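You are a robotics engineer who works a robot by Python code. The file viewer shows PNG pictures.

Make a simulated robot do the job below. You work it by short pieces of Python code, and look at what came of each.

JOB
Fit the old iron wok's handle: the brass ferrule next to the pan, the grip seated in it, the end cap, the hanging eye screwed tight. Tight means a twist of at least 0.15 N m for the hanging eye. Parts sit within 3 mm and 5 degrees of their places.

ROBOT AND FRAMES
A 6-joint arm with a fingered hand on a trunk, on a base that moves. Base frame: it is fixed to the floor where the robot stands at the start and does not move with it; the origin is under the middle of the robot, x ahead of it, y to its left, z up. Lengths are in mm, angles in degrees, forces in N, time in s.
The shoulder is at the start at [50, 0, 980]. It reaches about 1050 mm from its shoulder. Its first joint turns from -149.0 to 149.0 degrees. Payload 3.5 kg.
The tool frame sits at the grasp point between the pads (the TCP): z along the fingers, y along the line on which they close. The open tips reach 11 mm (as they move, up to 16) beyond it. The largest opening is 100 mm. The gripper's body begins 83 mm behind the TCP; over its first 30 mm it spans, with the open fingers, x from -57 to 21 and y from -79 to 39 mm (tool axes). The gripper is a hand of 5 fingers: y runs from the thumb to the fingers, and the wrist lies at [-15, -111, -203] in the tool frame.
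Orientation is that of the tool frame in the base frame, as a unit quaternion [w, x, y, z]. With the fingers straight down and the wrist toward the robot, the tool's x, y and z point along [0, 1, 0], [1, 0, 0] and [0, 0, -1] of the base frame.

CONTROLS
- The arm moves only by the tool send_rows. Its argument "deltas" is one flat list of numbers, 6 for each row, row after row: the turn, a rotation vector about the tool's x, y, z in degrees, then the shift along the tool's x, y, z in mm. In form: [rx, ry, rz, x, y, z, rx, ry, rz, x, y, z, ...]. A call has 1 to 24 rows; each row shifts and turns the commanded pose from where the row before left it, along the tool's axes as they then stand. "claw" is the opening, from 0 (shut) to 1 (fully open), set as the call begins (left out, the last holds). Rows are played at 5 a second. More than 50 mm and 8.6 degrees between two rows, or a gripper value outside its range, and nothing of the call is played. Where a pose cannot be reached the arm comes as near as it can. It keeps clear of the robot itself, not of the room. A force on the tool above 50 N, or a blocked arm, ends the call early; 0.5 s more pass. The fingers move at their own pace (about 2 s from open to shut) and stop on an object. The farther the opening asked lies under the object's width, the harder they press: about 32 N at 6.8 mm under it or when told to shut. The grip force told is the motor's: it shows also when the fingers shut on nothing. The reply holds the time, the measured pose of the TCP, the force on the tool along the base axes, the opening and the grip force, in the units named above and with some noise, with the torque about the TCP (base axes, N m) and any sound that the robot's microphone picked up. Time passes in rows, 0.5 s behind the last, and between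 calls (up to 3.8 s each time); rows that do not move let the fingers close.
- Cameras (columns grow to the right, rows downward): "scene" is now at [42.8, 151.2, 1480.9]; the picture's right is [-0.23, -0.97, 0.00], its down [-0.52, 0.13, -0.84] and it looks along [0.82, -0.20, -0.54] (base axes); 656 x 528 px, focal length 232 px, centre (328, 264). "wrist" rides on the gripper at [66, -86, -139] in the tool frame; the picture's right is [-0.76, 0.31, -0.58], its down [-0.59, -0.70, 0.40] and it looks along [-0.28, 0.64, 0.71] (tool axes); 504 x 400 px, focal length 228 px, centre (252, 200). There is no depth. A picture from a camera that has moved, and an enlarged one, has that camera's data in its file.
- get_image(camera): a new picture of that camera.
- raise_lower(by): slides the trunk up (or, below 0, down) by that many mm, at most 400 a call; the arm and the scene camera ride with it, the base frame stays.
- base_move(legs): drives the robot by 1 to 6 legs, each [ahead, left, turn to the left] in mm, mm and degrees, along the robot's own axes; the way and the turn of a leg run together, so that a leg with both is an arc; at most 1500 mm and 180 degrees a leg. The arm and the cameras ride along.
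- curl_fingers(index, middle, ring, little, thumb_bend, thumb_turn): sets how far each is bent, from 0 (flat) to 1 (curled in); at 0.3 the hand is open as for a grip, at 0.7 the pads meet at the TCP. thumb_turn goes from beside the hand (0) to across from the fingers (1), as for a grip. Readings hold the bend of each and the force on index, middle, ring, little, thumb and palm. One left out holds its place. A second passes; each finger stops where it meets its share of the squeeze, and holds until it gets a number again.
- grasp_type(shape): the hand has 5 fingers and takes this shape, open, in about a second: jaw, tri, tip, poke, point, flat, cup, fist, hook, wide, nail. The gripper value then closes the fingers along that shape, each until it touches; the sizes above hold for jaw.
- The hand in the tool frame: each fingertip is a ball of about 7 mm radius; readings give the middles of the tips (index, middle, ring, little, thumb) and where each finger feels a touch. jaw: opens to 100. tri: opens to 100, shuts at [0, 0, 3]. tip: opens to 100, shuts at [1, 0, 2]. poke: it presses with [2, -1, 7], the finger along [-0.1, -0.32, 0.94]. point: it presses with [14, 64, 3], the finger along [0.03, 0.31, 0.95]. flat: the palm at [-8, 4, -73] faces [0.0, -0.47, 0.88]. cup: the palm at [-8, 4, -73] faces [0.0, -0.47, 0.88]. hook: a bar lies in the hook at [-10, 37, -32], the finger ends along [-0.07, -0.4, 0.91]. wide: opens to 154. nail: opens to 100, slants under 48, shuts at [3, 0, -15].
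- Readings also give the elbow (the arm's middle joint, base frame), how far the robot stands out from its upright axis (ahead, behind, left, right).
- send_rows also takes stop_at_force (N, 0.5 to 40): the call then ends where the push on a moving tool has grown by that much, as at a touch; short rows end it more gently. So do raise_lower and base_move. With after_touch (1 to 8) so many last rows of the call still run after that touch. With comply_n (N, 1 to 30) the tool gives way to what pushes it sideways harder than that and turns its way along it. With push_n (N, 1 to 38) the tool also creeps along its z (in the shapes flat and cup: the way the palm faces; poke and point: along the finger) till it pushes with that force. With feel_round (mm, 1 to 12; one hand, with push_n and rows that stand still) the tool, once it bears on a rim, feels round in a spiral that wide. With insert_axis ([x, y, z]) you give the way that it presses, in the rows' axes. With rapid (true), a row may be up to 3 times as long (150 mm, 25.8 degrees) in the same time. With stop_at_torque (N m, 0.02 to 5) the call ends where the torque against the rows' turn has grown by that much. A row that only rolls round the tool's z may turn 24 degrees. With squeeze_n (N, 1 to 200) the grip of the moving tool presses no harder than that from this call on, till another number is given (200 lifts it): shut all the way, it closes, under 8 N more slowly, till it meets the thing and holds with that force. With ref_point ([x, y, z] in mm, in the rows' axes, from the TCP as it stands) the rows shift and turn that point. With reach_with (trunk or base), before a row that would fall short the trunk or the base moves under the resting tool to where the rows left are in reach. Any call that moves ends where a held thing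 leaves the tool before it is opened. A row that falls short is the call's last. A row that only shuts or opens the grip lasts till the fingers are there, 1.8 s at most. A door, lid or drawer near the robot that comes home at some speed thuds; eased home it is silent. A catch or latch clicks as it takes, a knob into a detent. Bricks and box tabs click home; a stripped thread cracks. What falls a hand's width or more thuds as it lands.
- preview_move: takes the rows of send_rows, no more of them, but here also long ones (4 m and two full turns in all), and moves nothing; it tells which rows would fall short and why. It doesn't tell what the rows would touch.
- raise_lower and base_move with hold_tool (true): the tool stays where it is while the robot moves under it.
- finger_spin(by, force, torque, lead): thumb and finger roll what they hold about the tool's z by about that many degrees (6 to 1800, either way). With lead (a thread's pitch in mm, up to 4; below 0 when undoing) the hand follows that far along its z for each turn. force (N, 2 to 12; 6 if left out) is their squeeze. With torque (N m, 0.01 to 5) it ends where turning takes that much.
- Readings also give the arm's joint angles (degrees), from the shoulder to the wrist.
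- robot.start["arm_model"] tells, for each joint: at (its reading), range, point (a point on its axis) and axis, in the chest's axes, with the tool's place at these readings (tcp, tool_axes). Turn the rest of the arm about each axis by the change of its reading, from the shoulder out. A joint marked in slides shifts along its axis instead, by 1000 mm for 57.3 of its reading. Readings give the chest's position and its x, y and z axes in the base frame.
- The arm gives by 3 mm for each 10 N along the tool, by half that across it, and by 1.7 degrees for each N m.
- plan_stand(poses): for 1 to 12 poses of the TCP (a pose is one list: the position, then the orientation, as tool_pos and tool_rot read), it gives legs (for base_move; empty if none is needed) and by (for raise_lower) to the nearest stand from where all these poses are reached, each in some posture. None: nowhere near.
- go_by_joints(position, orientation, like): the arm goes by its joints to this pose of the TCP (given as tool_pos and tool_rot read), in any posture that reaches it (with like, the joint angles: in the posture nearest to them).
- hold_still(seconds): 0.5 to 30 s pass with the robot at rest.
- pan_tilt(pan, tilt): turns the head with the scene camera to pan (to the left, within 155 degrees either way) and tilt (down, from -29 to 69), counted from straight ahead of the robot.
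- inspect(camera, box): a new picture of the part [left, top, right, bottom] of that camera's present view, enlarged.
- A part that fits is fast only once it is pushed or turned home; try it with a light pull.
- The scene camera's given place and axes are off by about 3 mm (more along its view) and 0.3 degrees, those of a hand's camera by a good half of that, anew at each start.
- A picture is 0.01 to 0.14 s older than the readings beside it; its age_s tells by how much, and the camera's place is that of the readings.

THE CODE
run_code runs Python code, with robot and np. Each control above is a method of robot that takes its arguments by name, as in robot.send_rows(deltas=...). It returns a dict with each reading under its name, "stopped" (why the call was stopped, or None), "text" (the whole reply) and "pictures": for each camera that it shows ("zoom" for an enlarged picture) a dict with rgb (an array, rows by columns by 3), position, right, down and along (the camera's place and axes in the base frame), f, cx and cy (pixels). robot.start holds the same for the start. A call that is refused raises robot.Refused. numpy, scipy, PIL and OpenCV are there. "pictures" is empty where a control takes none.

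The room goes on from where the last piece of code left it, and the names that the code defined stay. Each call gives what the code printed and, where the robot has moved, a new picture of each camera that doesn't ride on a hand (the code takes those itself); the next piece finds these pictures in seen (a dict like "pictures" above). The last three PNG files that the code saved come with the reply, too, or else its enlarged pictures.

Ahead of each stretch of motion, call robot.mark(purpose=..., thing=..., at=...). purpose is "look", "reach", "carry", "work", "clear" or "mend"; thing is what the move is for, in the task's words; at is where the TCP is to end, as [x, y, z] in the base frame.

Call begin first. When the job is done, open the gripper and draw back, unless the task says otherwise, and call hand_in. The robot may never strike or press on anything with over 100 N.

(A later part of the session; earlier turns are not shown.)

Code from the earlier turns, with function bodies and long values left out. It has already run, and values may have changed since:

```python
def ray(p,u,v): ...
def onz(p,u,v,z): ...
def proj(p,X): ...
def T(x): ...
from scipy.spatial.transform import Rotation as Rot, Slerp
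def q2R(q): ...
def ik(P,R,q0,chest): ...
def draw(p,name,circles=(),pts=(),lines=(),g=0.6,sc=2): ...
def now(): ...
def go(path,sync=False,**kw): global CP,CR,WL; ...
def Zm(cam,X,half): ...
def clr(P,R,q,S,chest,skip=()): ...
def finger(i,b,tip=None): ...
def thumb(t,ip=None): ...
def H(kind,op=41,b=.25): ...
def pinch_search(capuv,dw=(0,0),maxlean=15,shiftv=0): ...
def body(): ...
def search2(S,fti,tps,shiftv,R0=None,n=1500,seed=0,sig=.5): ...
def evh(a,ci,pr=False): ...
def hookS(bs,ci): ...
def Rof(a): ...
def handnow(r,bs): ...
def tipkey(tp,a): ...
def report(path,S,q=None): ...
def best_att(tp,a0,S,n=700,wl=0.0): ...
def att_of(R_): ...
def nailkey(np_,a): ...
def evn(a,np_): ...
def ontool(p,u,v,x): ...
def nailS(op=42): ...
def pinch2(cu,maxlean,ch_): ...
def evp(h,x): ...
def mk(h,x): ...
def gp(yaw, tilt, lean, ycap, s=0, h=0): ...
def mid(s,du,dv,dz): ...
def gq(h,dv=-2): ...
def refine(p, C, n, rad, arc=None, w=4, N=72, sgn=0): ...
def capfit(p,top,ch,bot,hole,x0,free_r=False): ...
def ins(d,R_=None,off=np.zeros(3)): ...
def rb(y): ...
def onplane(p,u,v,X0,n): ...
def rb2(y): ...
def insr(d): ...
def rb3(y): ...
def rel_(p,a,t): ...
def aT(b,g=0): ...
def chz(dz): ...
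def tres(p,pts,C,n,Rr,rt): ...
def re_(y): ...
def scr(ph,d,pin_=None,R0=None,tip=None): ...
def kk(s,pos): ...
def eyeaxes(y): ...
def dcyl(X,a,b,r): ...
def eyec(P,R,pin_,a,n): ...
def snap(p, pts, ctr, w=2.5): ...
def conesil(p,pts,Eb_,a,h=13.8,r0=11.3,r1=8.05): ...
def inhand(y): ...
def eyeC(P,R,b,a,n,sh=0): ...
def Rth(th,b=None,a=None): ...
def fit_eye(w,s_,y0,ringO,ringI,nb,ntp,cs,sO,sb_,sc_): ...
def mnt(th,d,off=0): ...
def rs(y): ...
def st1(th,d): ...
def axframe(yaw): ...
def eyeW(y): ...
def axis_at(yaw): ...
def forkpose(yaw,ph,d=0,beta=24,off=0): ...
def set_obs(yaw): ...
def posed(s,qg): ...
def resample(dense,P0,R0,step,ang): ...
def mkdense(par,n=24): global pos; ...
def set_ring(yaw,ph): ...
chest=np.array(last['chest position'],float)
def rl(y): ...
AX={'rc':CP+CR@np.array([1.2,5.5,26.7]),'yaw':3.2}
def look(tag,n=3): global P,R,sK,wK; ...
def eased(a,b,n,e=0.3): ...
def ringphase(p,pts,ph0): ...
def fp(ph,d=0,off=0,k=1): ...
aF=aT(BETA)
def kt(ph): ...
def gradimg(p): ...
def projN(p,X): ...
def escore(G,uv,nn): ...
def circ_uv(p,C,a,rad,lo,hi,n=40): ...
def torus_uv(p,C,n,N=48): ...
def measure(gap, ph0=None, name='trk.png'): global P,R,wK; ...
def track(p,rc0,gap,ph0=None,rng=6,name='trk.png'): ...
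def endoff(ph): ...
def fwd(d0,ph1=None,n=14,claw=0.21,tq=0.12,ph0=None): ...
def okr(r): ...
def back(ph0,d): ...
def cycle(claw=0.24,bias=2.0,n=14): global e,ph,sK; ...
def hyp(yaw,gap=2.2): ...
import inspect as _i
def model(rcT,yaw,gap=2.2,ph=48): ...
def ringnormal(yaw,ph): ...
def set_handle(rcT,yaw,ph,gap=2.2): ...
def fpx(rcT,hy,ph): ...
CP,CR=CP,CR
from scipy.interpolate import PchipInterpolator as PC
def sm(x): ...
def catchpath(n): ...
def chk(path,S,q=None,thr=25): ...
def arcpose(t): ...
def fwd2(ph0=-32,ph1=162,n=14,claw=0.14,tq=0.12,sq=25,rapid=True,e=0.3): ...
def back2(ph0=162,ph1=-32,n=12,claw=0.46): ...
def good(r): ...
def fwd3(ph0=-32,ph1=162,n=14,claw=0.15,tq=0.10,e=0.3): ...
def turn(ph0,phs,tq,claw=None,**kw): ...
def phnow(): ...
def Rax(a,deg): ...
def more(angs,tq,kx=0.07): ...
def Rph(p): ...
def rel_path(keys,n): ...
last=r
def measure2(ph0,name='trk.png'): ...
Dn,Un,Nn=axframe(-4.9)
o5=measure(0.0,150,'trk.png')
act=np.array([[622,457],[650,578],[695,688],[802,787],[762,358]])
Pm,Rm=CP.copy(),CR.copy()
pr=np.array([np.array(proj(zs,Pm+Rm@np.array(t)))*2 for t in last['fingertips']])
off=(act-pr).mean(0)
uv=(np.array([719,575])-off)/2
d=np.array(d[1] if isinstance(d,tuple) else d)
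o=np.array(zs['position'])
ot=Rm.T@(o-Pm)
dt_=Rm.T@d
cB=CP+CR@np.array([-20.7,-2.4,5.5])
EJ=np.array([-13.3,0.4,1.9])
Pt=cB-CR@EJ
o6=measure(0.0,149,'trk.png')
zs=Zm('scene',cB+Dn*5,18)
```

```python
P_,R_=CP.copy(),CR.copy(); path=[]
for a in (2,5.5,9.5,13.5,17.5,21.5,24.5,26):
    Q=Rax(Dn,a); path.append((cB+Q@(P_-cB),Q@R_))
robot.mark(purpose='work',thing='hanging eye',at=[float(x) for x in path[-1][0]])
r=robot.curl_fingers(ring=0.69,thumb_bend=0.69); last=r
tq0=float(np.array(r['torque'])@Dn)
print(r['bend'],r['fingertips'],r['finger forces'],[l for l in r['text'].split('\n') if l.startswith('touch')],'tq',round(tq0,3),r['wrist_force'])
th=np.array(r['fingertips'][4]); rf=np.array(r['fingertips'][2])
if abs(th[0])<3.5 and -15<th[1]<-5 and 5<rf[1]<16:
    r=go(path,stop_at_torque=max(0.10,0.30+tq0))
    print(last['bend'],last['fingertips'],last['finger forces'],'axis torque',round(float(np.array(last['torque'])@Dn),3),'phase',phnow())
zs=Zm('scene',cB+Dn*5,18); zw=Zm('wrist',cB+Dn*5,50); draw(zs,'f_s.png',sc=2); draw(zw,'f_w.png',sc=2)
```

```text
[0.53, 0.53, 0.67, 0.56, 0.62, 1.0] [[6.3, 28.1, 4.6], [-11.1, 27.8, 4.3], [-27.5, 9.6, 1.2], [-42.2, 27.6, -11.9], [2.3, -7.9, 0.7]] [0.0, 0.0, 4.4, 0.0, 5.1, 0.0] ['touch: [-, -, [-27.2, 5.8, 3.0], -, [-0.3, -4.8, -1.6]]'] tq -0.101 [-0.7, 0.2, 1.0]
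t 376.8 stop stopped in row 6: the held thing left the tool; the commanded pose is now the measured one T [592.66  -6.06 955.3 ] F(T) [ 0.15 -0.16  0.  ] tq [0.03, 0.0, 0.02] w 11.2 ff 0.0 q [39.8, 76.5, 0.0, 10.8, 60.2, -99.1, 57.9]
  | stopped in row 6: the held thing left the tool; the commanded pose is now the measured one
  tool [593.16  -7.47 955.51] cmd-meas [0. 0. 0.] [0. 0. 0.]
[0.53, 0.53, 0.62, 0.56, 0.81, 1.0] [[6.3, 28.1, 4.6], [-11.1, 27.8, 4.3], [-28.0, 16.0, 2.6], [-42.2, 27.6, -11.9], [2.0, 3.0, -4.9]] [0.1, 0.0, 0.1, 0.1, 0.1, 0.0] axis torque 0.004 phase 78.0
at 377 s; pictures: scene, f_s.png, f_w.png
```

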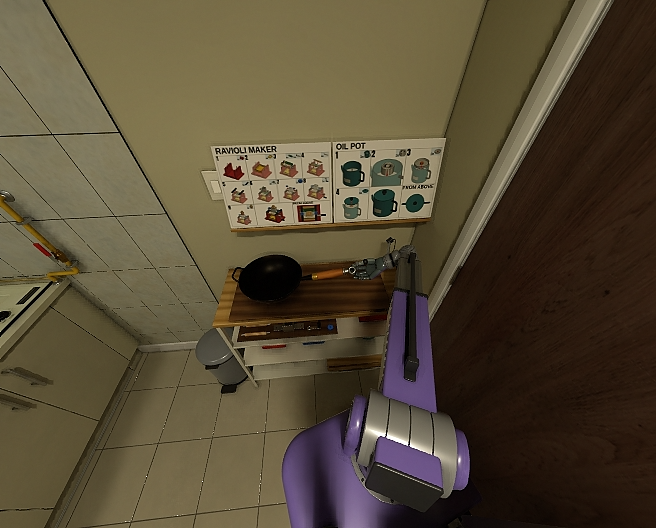

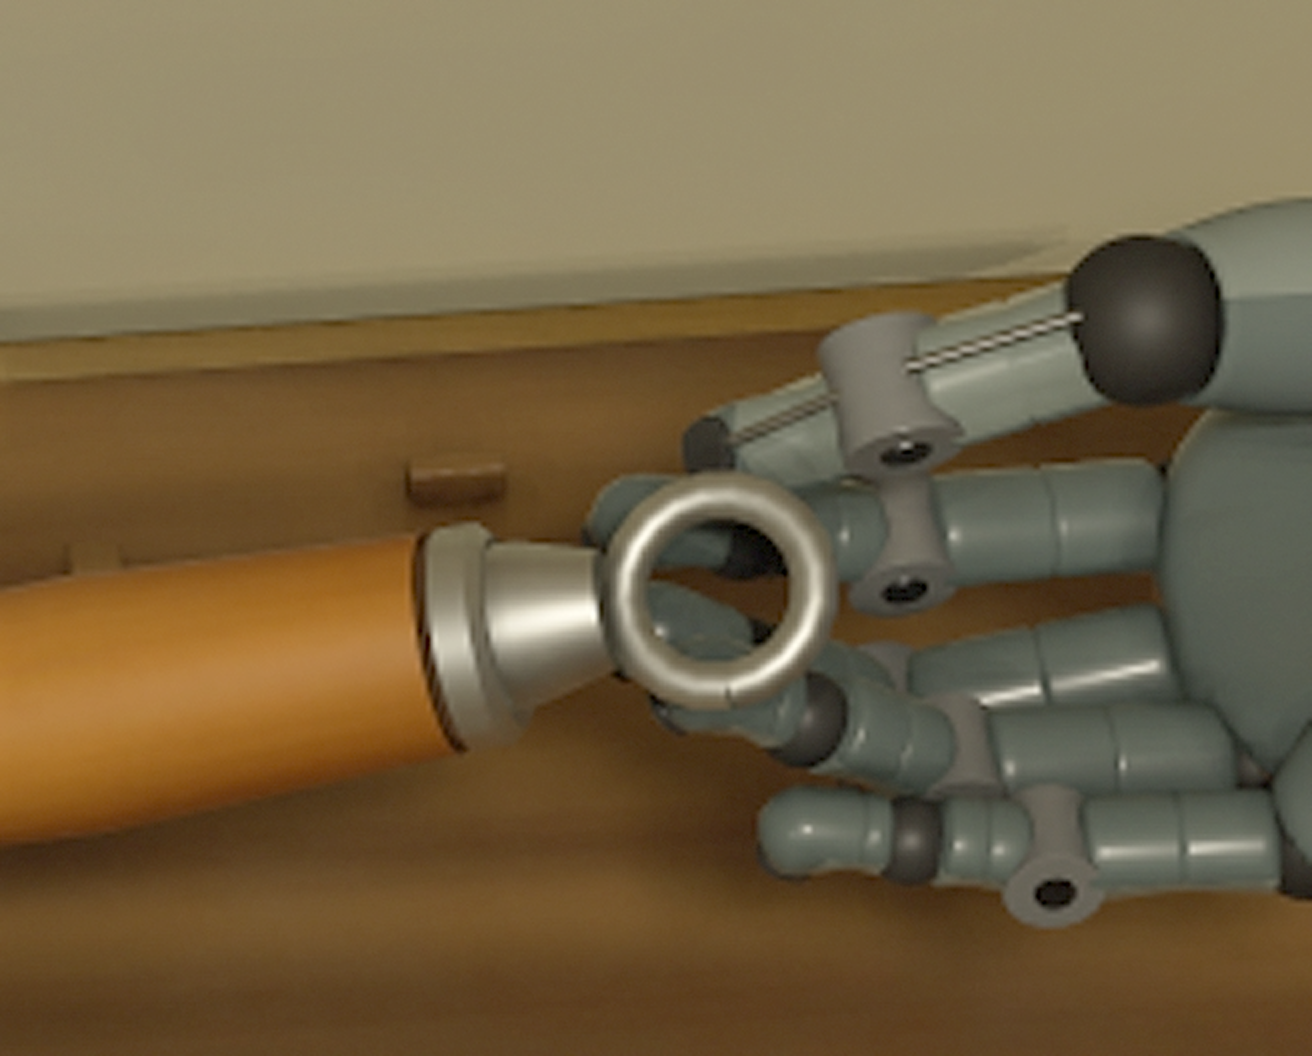

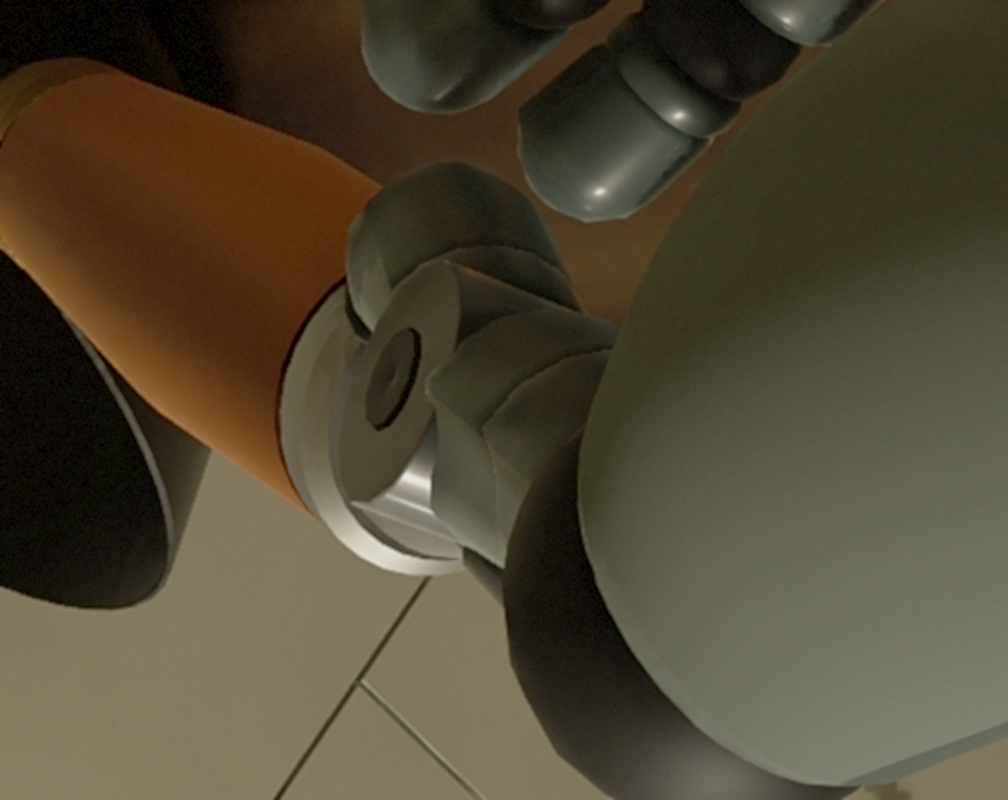

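```python
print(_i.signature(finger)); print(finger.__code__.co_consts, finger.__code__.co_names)
for b in (0.6,0.7,0.75,0.8,0.85,0.9):
    try:
        F=np.array(finger(0,b)); d=F[0,:3]-F[2,:3]; d/=np.linalg.norm(d)
        print(b,F[0].round(1),F[2].round(1),F[4].round(1),'dir',d.round(2),'along axis',round(d@aF,2))
    except Exception as ex: print(ex); break
AX.update(yaw=-6.8,tilt=-3.7); Dn,Un,Nn=axframe(-6.8)
print('scene ring',T(onz(zs,719/2,590/2,954.7)))
c_=onz(zs,(719+12)/2,(590-10)/2,954.2); print(T(c_),'in tool',(CR.T@(c_-CP)).round(1), 'axis in tool',(CR.T@Dn).round(2))
```

```text
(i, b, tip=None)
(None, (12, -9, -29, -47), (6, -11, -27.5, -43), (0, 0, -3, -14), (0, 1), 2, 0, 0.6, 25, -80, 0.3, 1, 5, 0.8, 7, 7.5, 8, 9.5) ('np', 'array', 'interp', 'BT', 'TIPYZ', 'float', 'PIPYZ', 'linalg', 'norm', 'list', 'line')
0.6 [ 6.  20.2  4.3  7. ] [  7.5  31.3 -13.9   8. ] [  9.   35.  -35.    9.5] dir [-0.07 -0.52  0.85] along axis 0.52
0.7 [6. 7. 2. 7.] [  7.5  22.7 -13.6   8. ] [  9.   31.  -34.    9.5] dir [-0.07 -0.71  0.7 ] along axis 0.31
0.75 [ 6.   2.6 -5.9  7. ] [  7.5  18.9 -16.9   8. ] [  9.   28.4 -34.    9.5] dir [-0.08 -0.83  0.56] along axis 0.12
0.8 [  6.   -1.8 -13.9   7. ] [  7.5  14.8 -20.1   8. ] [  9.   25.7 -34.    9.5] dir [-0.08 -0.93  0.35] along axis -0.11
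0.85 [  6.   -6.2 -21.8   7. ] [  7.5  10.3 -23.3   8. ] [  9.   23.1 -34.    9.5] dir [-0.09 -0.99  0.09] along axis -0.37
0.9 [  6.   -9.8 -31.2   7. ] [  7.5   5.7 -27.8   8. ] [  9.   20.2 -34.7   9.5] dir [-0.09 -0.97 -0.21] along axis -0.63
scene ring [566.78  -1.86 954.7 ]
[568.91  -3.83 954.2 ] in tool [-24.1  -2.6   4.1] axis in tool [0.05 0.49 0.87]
at 377 s; pictures: none, as the robot has not moved
```

```python
robot.mark(purpose='mend',thing='hanging eye',at=[float(x) for x in CP])
r=robot.curl_fingers(index=0.78,middle=0.42,ring=0.42,little=0.45,thumb_bend=0.42); last=r
print(r['bend'],r['fingertips'],r['finger forces'],r['wrist_force'],r['time'])
Pm,Rm=now(); tips=[Pm+Rm@np.array(t) for t in last['fingertips']]
zs=Zm('scene',Pm+Rm@np.array([-8,5,-10]),20); zw=Zm('wrist',Pm+Rm@np.array([0,8,-15]),70)
draw(zs,'f_s.png',pts=tips,sc=2); draw(zw,'f_w.png',pts=tips,sc=2)
```

```text
[0.78, 0.42, 0.43, 0.46, 0.42, 1.0] [[5.0, -6.2, -5.4], [-10.9, 41.8, 4.5], [-27.7, 41.5, 0.9], [-42.6, 37.6, -14.2], [-5.5, -42.0, 2.6]] [0.1, 0.0, 0.0, 0.0, 0.0, 0.0] [1.3, -0.5, 0.1] 377.7
at 378 s; pictures: scene, f_s.png, f_w.png
```

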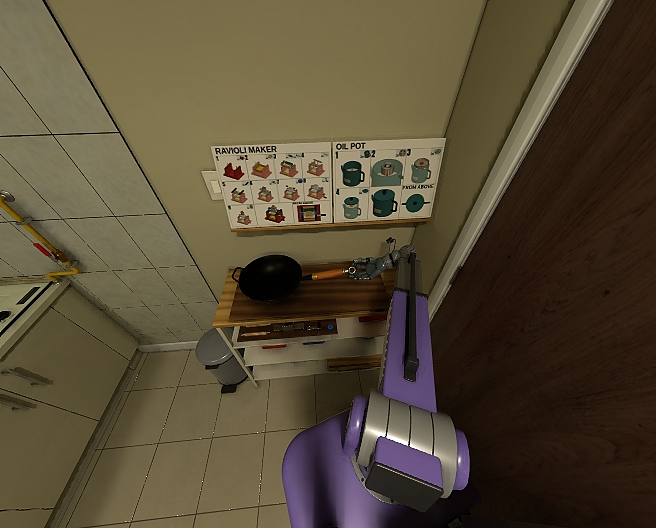

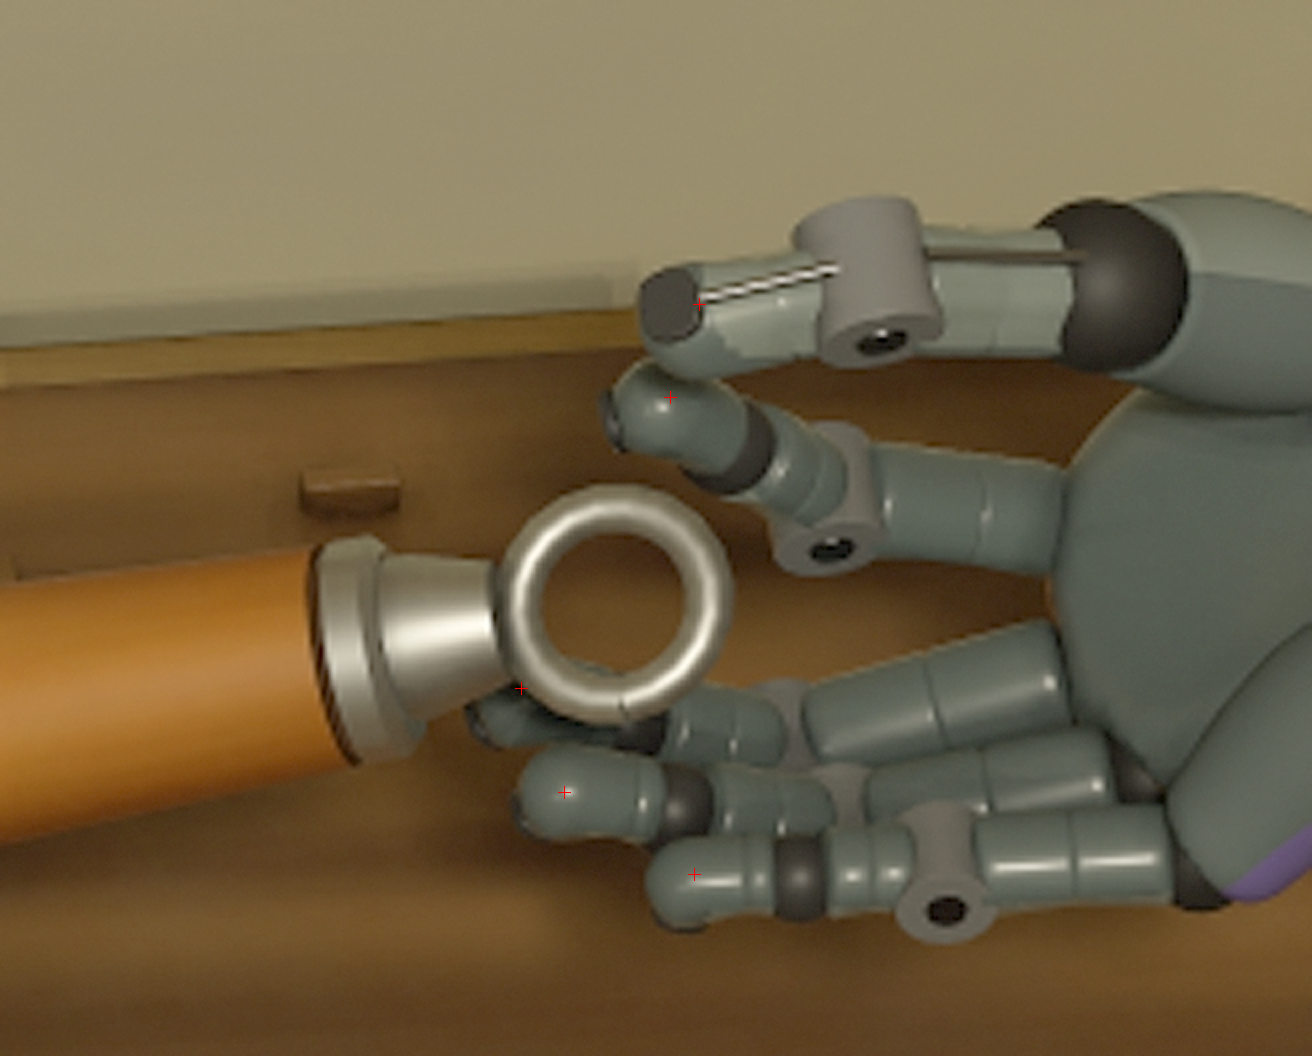

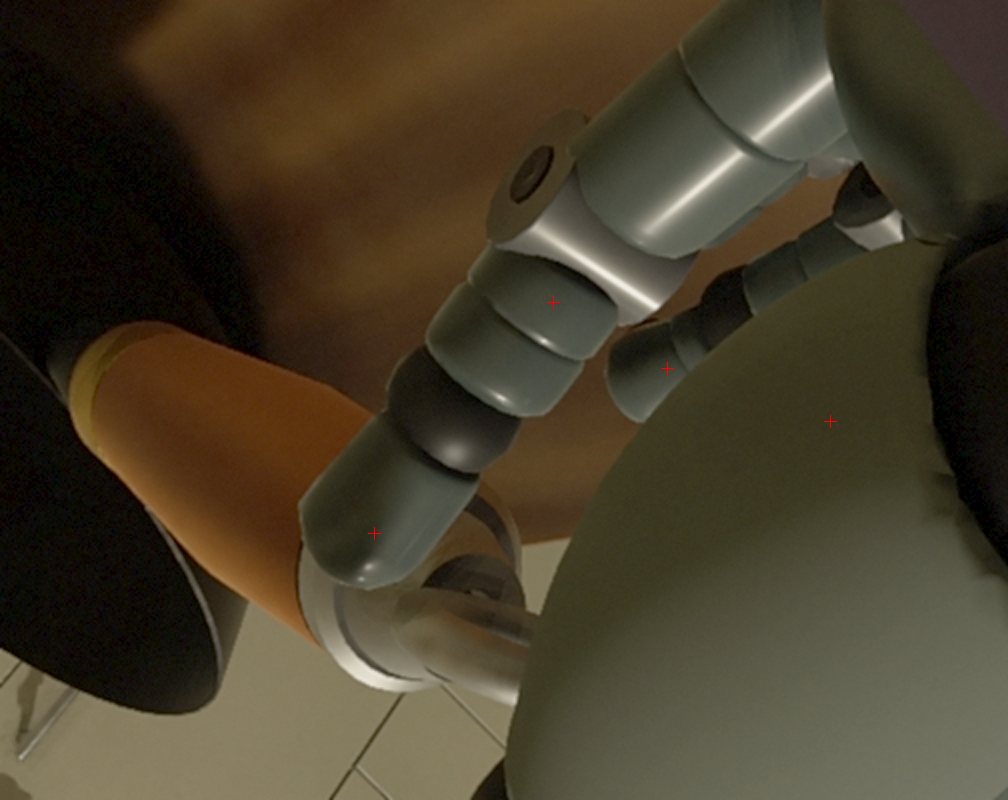

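```python
def rdir(p,u,v):
    d=np.array(p['along'])+np.array(p['right'])*(u-p['cx'])/p['f']+np.array(p['down'])*(v-p['cy'])/p['f']
    return np.array(p['position'],float),d/np.linalg.norm(d)
def tri2(a,b):
    A=np.zeros((3,3)); bb=np.zeros(3)
    for o,d in (a,b):
        M=np.eye(3)-np.outer(d,d); A+=M; bb+=M@o
    X=np.linalg.solve(A,bb); return X,[np.linalg.norm(np.cross(X-o,d)) for o,d in (a,b)]
pts={'tip':((662,410),(365,528)),'dip':((725,447),(452,408)),'pip':((833,495),(595,220)),'ringtip':((567,797),(662,372))}
res={}
for k,(s_,w_) in pts.items():
    X,e=tri2(rdir(zs,s_[0]/2,s_[1]/2),rdir(zw,w_[0]/2,w_[1]/2)); res[k]=Rm.T@(X-Pm); print(k,res[k].round(1),np.round(e,1))
d=res['tip']-res['dip']; print('distal',np.linalg.norm(d),(d/np.linalg.norm(d)).round(2))
d2=res['dip']-res['pip']; print('middle',np.linalg.norm(d2),(d2/np.linalg.norm(d2)).round(2))
a_t=Rm.T@Dn; print('axis',a_t.round(2),'distal.axis',d@a_t/np.linalg.norm(d))
AX['rc']=CP+CR@np.array([-24.1,-2.6,4.1])
o7=measure(0.0,149,'trk.png'); print(o7[1],'ring in tool',(CR.T@(AX['rc']+o7[0]-CP)).round(1))
o,dd=rdir(zs,614/2,604/2); ot=Rm.T@(o-Pm); dt_=Rm.T@dd
for y in (-5,-2.6,0): print((ot+(y-ot[1])/dt_[1]*dt_).round(1))
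```

```text
tip [ 4.6 -5.  -4.1] [0.9 0.9]
dip [  6.   5. -16.] [0.9 0.9]
pip [  8.3  18.8 -35.9] [1. 1.]
ringtip [-28.1  41.2   1.1] [0.7 0.7]
distal 15.607709307459876 [-0.09 -0.64  0.76]
middle 24.318416981144544 [-0.1  -0.57  0.82]
axis [0.05 0.49 0.87] distal.axis 0.35109402064034734
offset U,N 0.8 -0.2 ring phase 149.0 0.0148 0.0147
149.0 ring in tool [-23.4  -2.3   3.9]
[-27.6  -5.    6.9]
[-26.   -2.6   6. ]
[-24.3   0.    5. ]
at 378 s; pictures: trk.png
```

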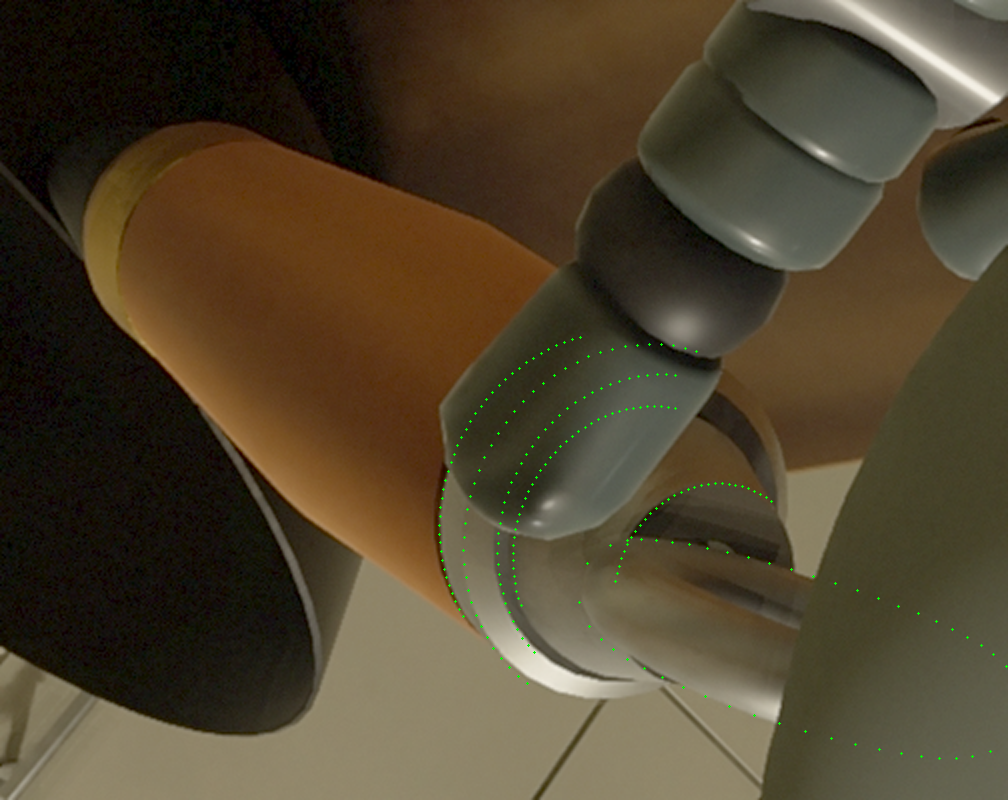

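```python
ftip=np.array([4.9,-5.6,-4.8]); fdir=np.array([-0.095,-0.62,0.78]); fdir/=np.linalg.norm(fdir)
cB=CP+CR@np.array([-24,-2.4,4.5]); AX['rc']=cB.copy(); set_handle(T(cB),-6.8,149,0.0); print(T(cB))
Sj=H('jaw',69); idx=[np.r_[ftip-fdir*s,7 if s<14 else 7.6] for s in (0,4,8,12,16,20,25,30)]+[np.r_[8.3,18.8,-35.9,9.5],np.r_[10,22,-58,9.5]]
SH=np.vstack([idx,Sj[9:]]); print(SH[10],SH[19],SH[37])
bt=np.radians(35); a_t=np.array([0.04,np.sin(bt),np.cos(bt)]); a_t/=np.linalg.norm(a_t)
f_t=fdir-(fdir@a_t)*a_t; f_t/=np.linalg.norm(f_t); print('skew',np.degrees(np.arcsin(fdir@a_t)))
def Rh(ph):
    yp=np.cos(np.radians(ph))*Un-np.sin(np.radians(ph))*Nn
    return np.c_[Dn,-yp,np.cross(Dn,-yp)]@np.c_[a_t,f_t,np.cross(a_t,f_t)].T
R1=Rh(62); print('turn needed',np.degrees(Rot.from_matrix(CR.T@R1).as_rotvec()).round(1))
r_now=CR.T@(cB-CP); r_pre=ftip+fdir*17; r_in=ftip-fdir*12.5
k=np.array([[0,*r_now],[3,-21,-13,8.5],[6,*(r_pre+[-6,-0.5,0.5])],[8,*r_pre]]); f_=PC(k[:,0],k[:,1:]); sl=Slerp([0,1],Rot.from_matrix([CR,R1]))
p3=[]
for i in range(1,9):
    R=sl(sm(i/6)).as_matrix(); p3.append((cB-R@f_(i),R))
p4=[(cB-R1@(r_pre+(r_in-r_pre)*t),R1) for t in np.linspace(0,1,7)[1:]]
p5=[(cB-Rh(p)@r_in,Rh(p)) for p in (75,90,96,102,120)]
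q=np.array(last['joint angles'],float)
for P,R in p3+p4+p5:
    o=ik(P,R,q,chest); q=o[0]; print(q.round(0),{k:round(v,1) for k,v in clr(P,R,q,SH,chest).items() if v<35})
```

```text
[569.    -3.44 954.12]
[-11.    40.84   3.07   7.  ] [-27.5   40.84   0.07   7.  ] [  0.  -41.5   3.    7. ]
skew 16.203116797386865
turn needed [ 5.4 -4.5 -8.2]
[ 40.  76.   0.  11.  60. -99.  57.] {'tang': 23.3, 'eye': 10.1, 'grip': 24.7, 'cap': 23.2}
[ 40.  75.   0.  11.  61. -99.  55.] {'tang': 22.8, 'eye': 11.2, 'grip': 26.8, 'cap': 26.0}
[ 40.  75.   0.  11.  62. -99.  52.] {'tang': 22.0, 'eye': 11.4, 'grip': 27.5, 'cap': 27.3}
[  40.   74.    0.   11.   64. -100.   50.] {'tang': 19.3, 'eye': 9.7, 'grip': 27.2, 'cap': 27.5}
[  40.   74.    0.   11.   64. -100.   47.] {'tang': 16.1, 'eye': 8.1, 'grip': 27.4, 'cap': 27.1}
[  41.   73.    0.   11.   65. -100.   46.] {'tang': 14.7, 'eye': 7.3, 'grip': 28.3, 'cap': 26.6}
[  41.   73.    0.   11.   64. -100.   46.] {'tang': 14.2, 'eye': 7.7, 'grip': 28.9, 'cap': 26.5}
[  41.   73.    0.   11.   64. -100.   46.] {'tang': 13.9, 'eye': 8.0, 'grip': 29.0, 'cap': 26.6}
[  41.   73.    0.   11.   64. -100.   46.] {'tang': 11.6, 'eye': 4.8, 'grip': 24.5, 'cap': 25.2}
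[  40.   73.    0.   10.   65. -100.   46.] {'tang': 10.1, 'eye': 2.7, 'grip': 20.1, 'cap': 21.3}
[  40.   73.    0.   10.   65. -100.   47.] {'tang': 8.7, 'eye': 2.3, 'grip': 15.8, 'cap': 17.2}
[  40.   74.    0.   10.   65. -100.   47.] {'tang': 7.4, 'eye': 2.3, 'grip': 11.7, 'cap': 13.3}
[  40.   74.    0.   10.   65. -100.   47.] {'tang': 6.0, 'eye': 2.3, 'grip': 7.7, 'cap': 9.6}
[  40.   74.    0.   10.   65. -100.   48.] {'tang': 4.8, 'eye': 1.7, 'grip': 4.1, 'cap': 6.2}
[  40.   74.    0.    9.   65. -101.   61.] {'tang': 4.8, 'eye': 1.3, 'grip': 4.1, 'cap': 6.2}
[  40.   74.    0.    9.   66. -102.   76.] {'tang': 4.8, 'eye': -0.1, 'grip': 4.1, 'cap': 6.2}
[  40.   74.    0.    9.   66. -102.   82.] {'tang': 4.8, 'eye': -0.8, 'grip': 4.1, 'cap': 6.2}
[  40.   75.    0.    9.   66. -102.   88.] {'tang': 4.8, 'eye': -1.5, 'grip': 4.1, 'cap': 6.2}
[  40.   75.    0.    9.   67. -103.  107.] {'tang': 4.8, 'eye': -4.7, 'grip': 4.1, 'cap': 6.2}
at 378 s; pictures: none, as the robot has not moved
```

```python
robot.mark(purpose='reach',thing='hanging eye',at=[float(x) for x in p4[-1][0]])
r=go(p3); print(last['fingertips'],last['finger forces'])
Pm,Rm=now()
zs=Zm('scene',cB+Dn*3,18); zw=Zm('wrist',cB,55)
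o8=measure(0.0,149,'trk.png'); rw=CR.T@(cB+o8[0]-CP); print(o8[1],'ring in tool',rw.round(1),'wanted',r_pre.round(1))
draw(zs,'f_s.png',pts=[Pm+Rm@ftip,Pm+Rm@r_pre],sc=2); draw(zw,'f_w.png',pts=[Pm+Rm@ftip,Pm+Rm@r_pre],lines=[(Pm+Rm@r_pre,Pm+Rm@(ftip-fdir*40))],sc=2)
print(np.array(proj(zs,Pm+Rm@ftip))*2,np.array(proj(zs,Pm+Rm@r_pre))*2)
```

```text
t 379.7 stop None T [573.39  -7.69 935.  ] F(T) [-0.59  0.55  0.2 ] tq [-0.01, 0.01, -0.02] w 23.2 ff 0.0 q [40.9, 72.8, 0.0, 10.9, 64.4, -100.6, 45.8]
  tool [572.77  -7.96 934.92] cmd-meas [-0.69  0.68  1.37] [-0.02  0.12 -0.01]
[[4.9, -6.8, -4.5], [-10.9, 41.8, 4.5], [-28.5, 41.8, -0.4], [-42.9, 39.1, -13.9], [-5.5, -42.0, 2.6]] [0.0, 0.1, 0.0, 0.1, 0.0, 0.0]
offset U,N 0.5 -0.0 ring phase 150.0 0.0243 0.0309
150.0 ring in tool [  3.8 -16.    8.3] wanted [  3.3 -16.1   8.4]
[779.84 547.85] [721.52 524.83]
at 380 s; pictures: scene, trk.png, f_s.png, f_w.png
```

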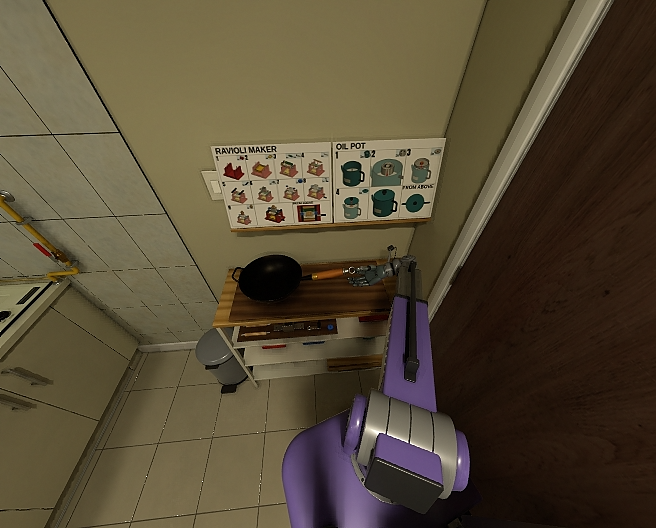

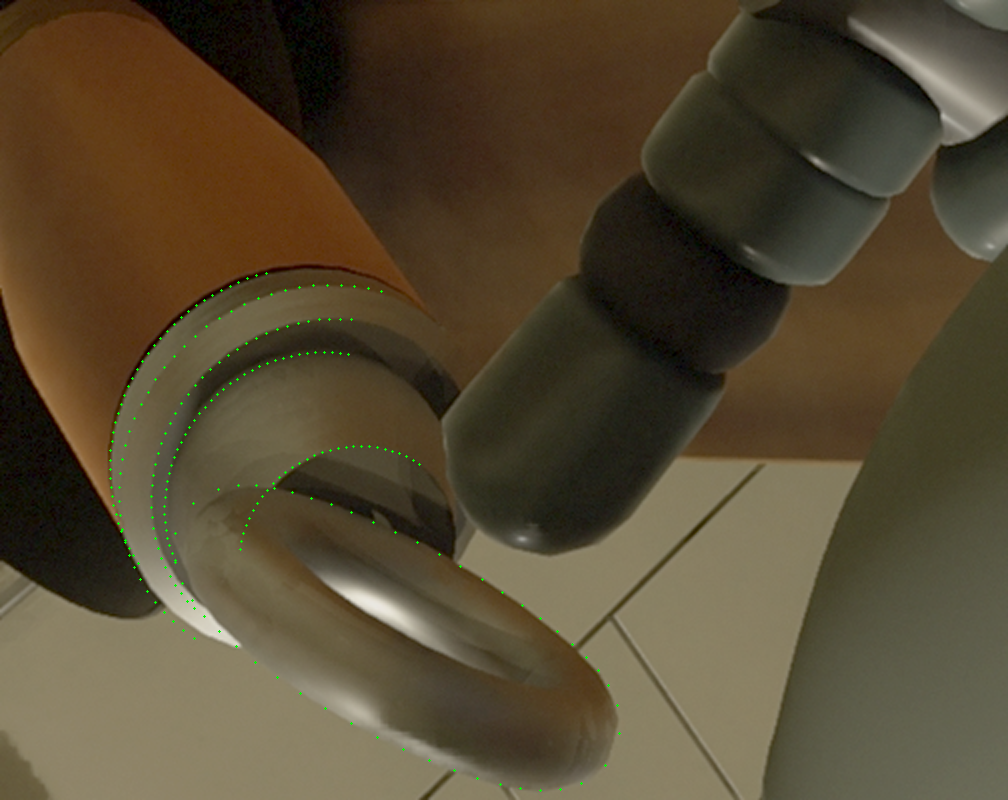

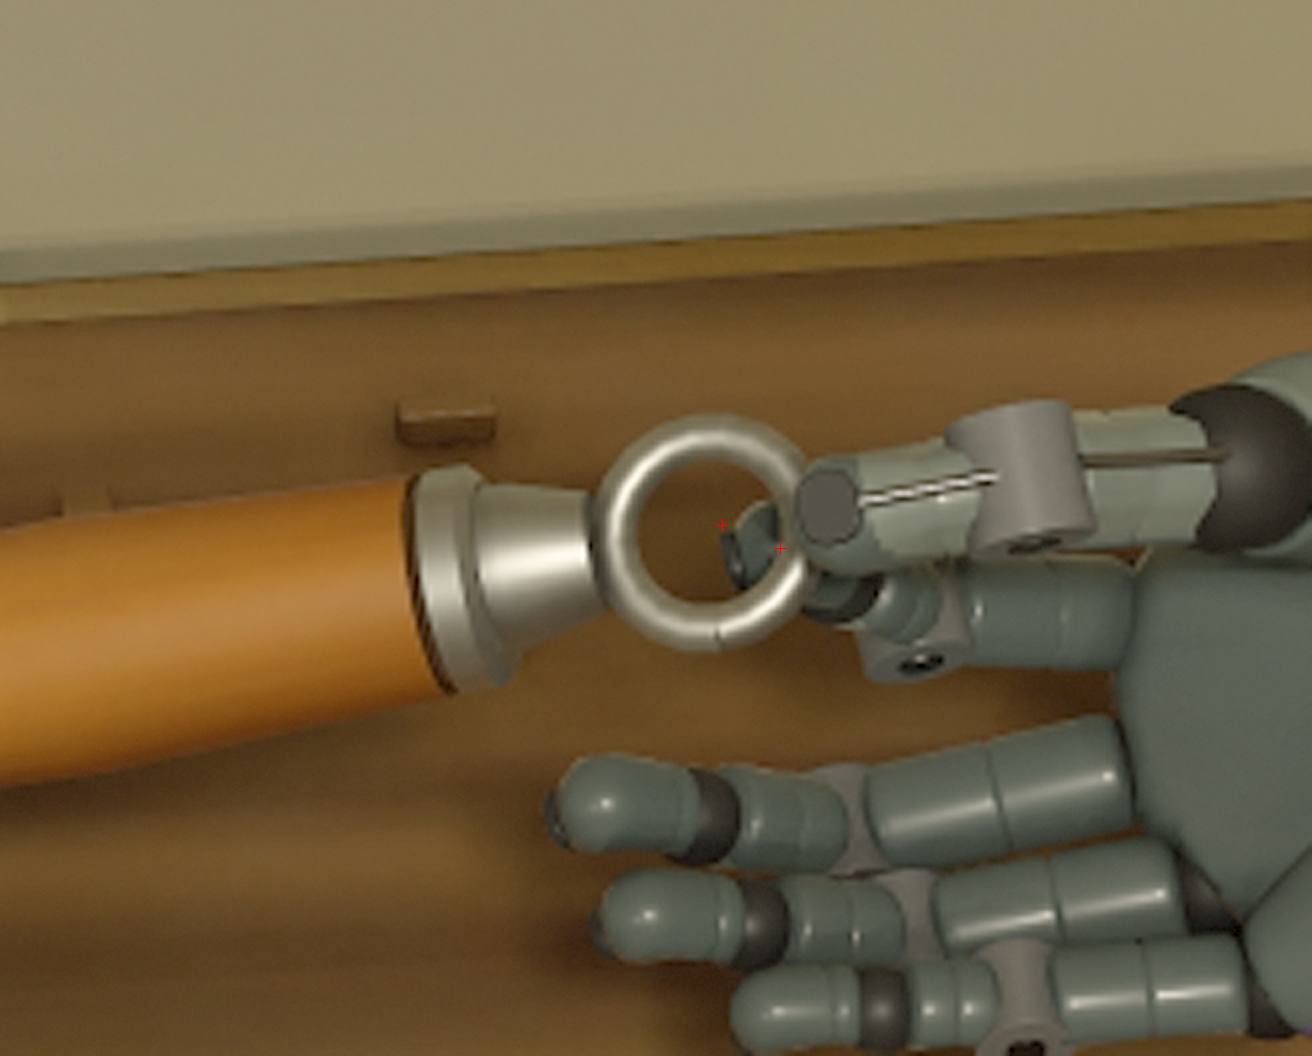

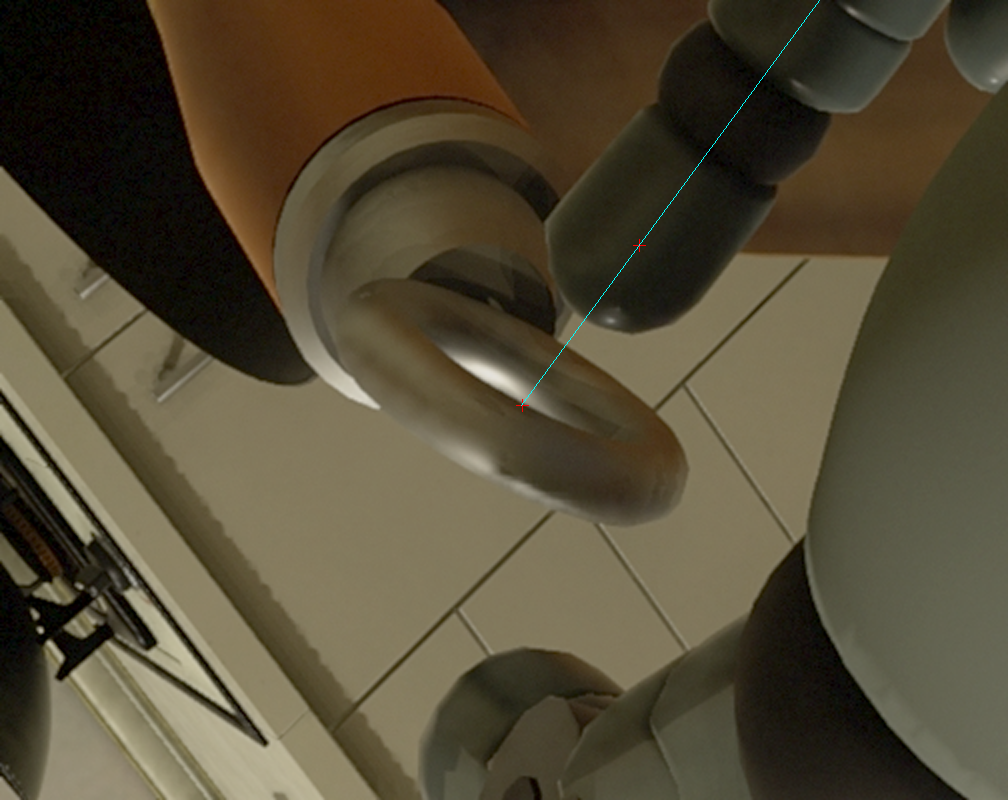

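```python
cB=cB+Dn*0.9; AX['rc']=cB.copy()
ts=[0.1,0.28,0.48,0.68,0.86,0.97,1.0,1.0]; phs=[62,62,62,62,64,69,76,82]
p4=[(cB-Rh(p)@(r_pre+(r_in-r_pre)*t),Rh(p)) for t,p in zip(ts,phs)]
r=go(p4); print(last['fingertips'],last['finger forces'])
Pm,Rm=now()
zs=Zm('scene',cB+Dn*3,18); zw=Zm('wrist',cB,55)
draw(zs,'f_s.png',sc=2); draw(zw,'f_w.png',pts=[Pm+Rm@ftip,Pm+Rm@r_in],sc=2)
```

```text
t 381.8 stop None T [562.35  11.2  959.1 ] F(T) [ 0.27  0.82 -1.  ] tq [-0.02, -0.01, -0.02] w 23.7 ff 0.4 q [39.9, 74.2, 0.0, 9.1, 65.4, -101.3, 67.5]
  | touch: [[2.6, 1.3, -21.0], -, -, -, -]
  tool [564.02  10.88 959.  ] cmd-meas [-0.16  0.21  1.07] [-0.06  0.07  0.07]
[[4.1, -5.7, -5.1], [-10.9, 41.8, 4.5], [-28.5, 41.8, -0.4], [-42.9, 39.1, -13.9], [-5.5, -42.0, 2.6]] [1.5, 0.1, 0.0, 0.0, 0.0, 0.0]
at 382 s; pictures: scene, f_s.png, f_w.png
```

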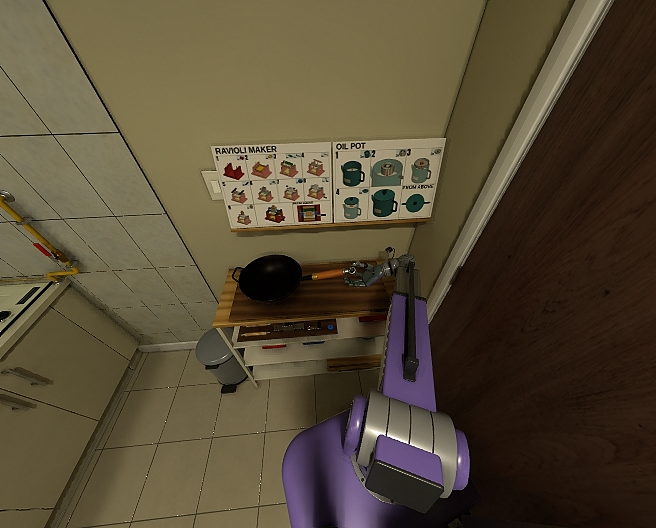

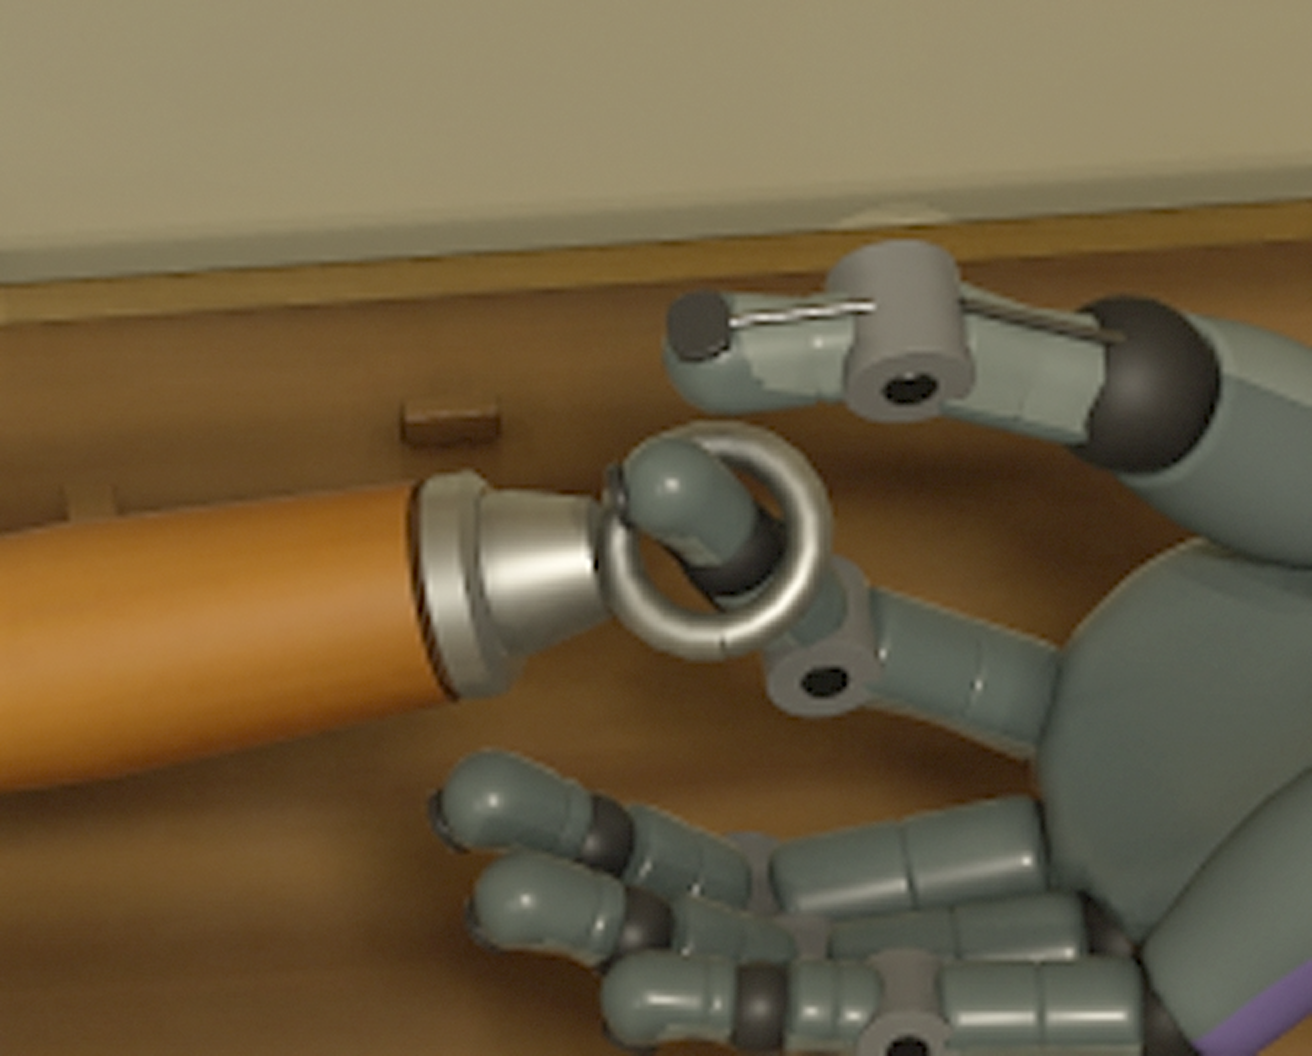

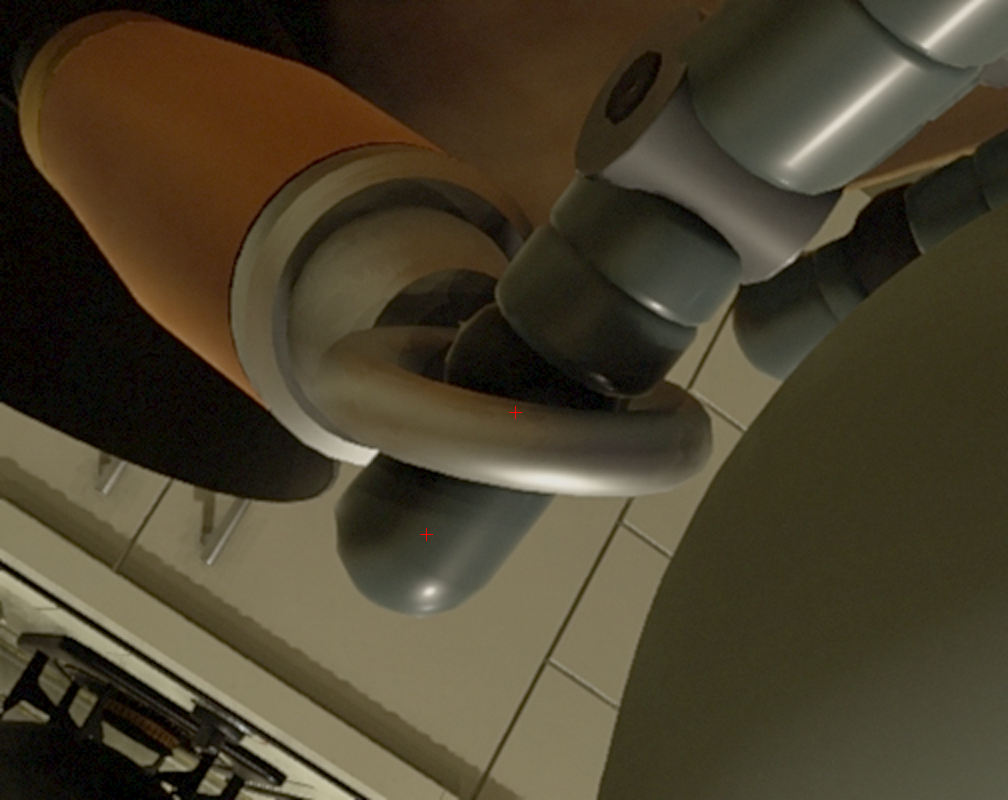

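```python
phs=np.arange(85,125,3.0)
p5=[(cB-Rh(p)@r_in,Rh(p)) for p in phs]
robot.mark(purpose='work',thing='hanging eye',at=[float(x) for x in p5[-1][0]])
r=go(p5,stop_at_torque=0.27)
def axtq(r):
    P_=np.array(r['tool_pos']); F=np.array(r['wrist_force']); 
    return float(np.array(r['torque'])@Dn), float((np.array(r['torque'])+np.cross((P_-cB)/1000,F))@Dn)
def phh():
    R=q2R(last['tool_rot']); ps=np.arange(40,160,0.5); return ps[np.argmin([Rot.from_matrix(Rh(p).T@R).magnitude() for p in ps])]
print(last['fingertips'][0],last['finger forces'],'axis torque',np.round(axtq(last),3),'phase',phh())
zs=Zm('scene',cB+Dn*3,18); zw=Zm('wrist',cB,55)
draw(zs,'f_s.png',sc=2); draw(zw,'f_w.png',sc=2)
```

```text
t 384.7 stop stopped in row 11: the torque grew by the amount asked; the commanded pose is now the measured one T [570.09  10.86 961.2 ] F(T) [ 0.18 -0.26 -3.3 ] tq [0.04, -0.23, 0.11] w 24.4 ff 13.5 q [39.8, 74.6, 0.0, 8.7, 66.8, -102.8, 98.0]
  | touch: [[1.2, 7.2, -23.1], -, -, -, -]
  | stopped in row 11: the torque grew by the amount asked; the commanded pose is now the measured one
  tool [568.54  10.58 960.85] cmd-meas [0. 0. 0.] [0. 0. 0.]
[3.4, -6.2, -3.3] [27.4, 0.0, 0.1, 0.0, 0.1, 0.0] axis torque [-0.22 -0.22] phase 112.0
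at 385 s; pictures: scene, f_s.png, f_w.png
```

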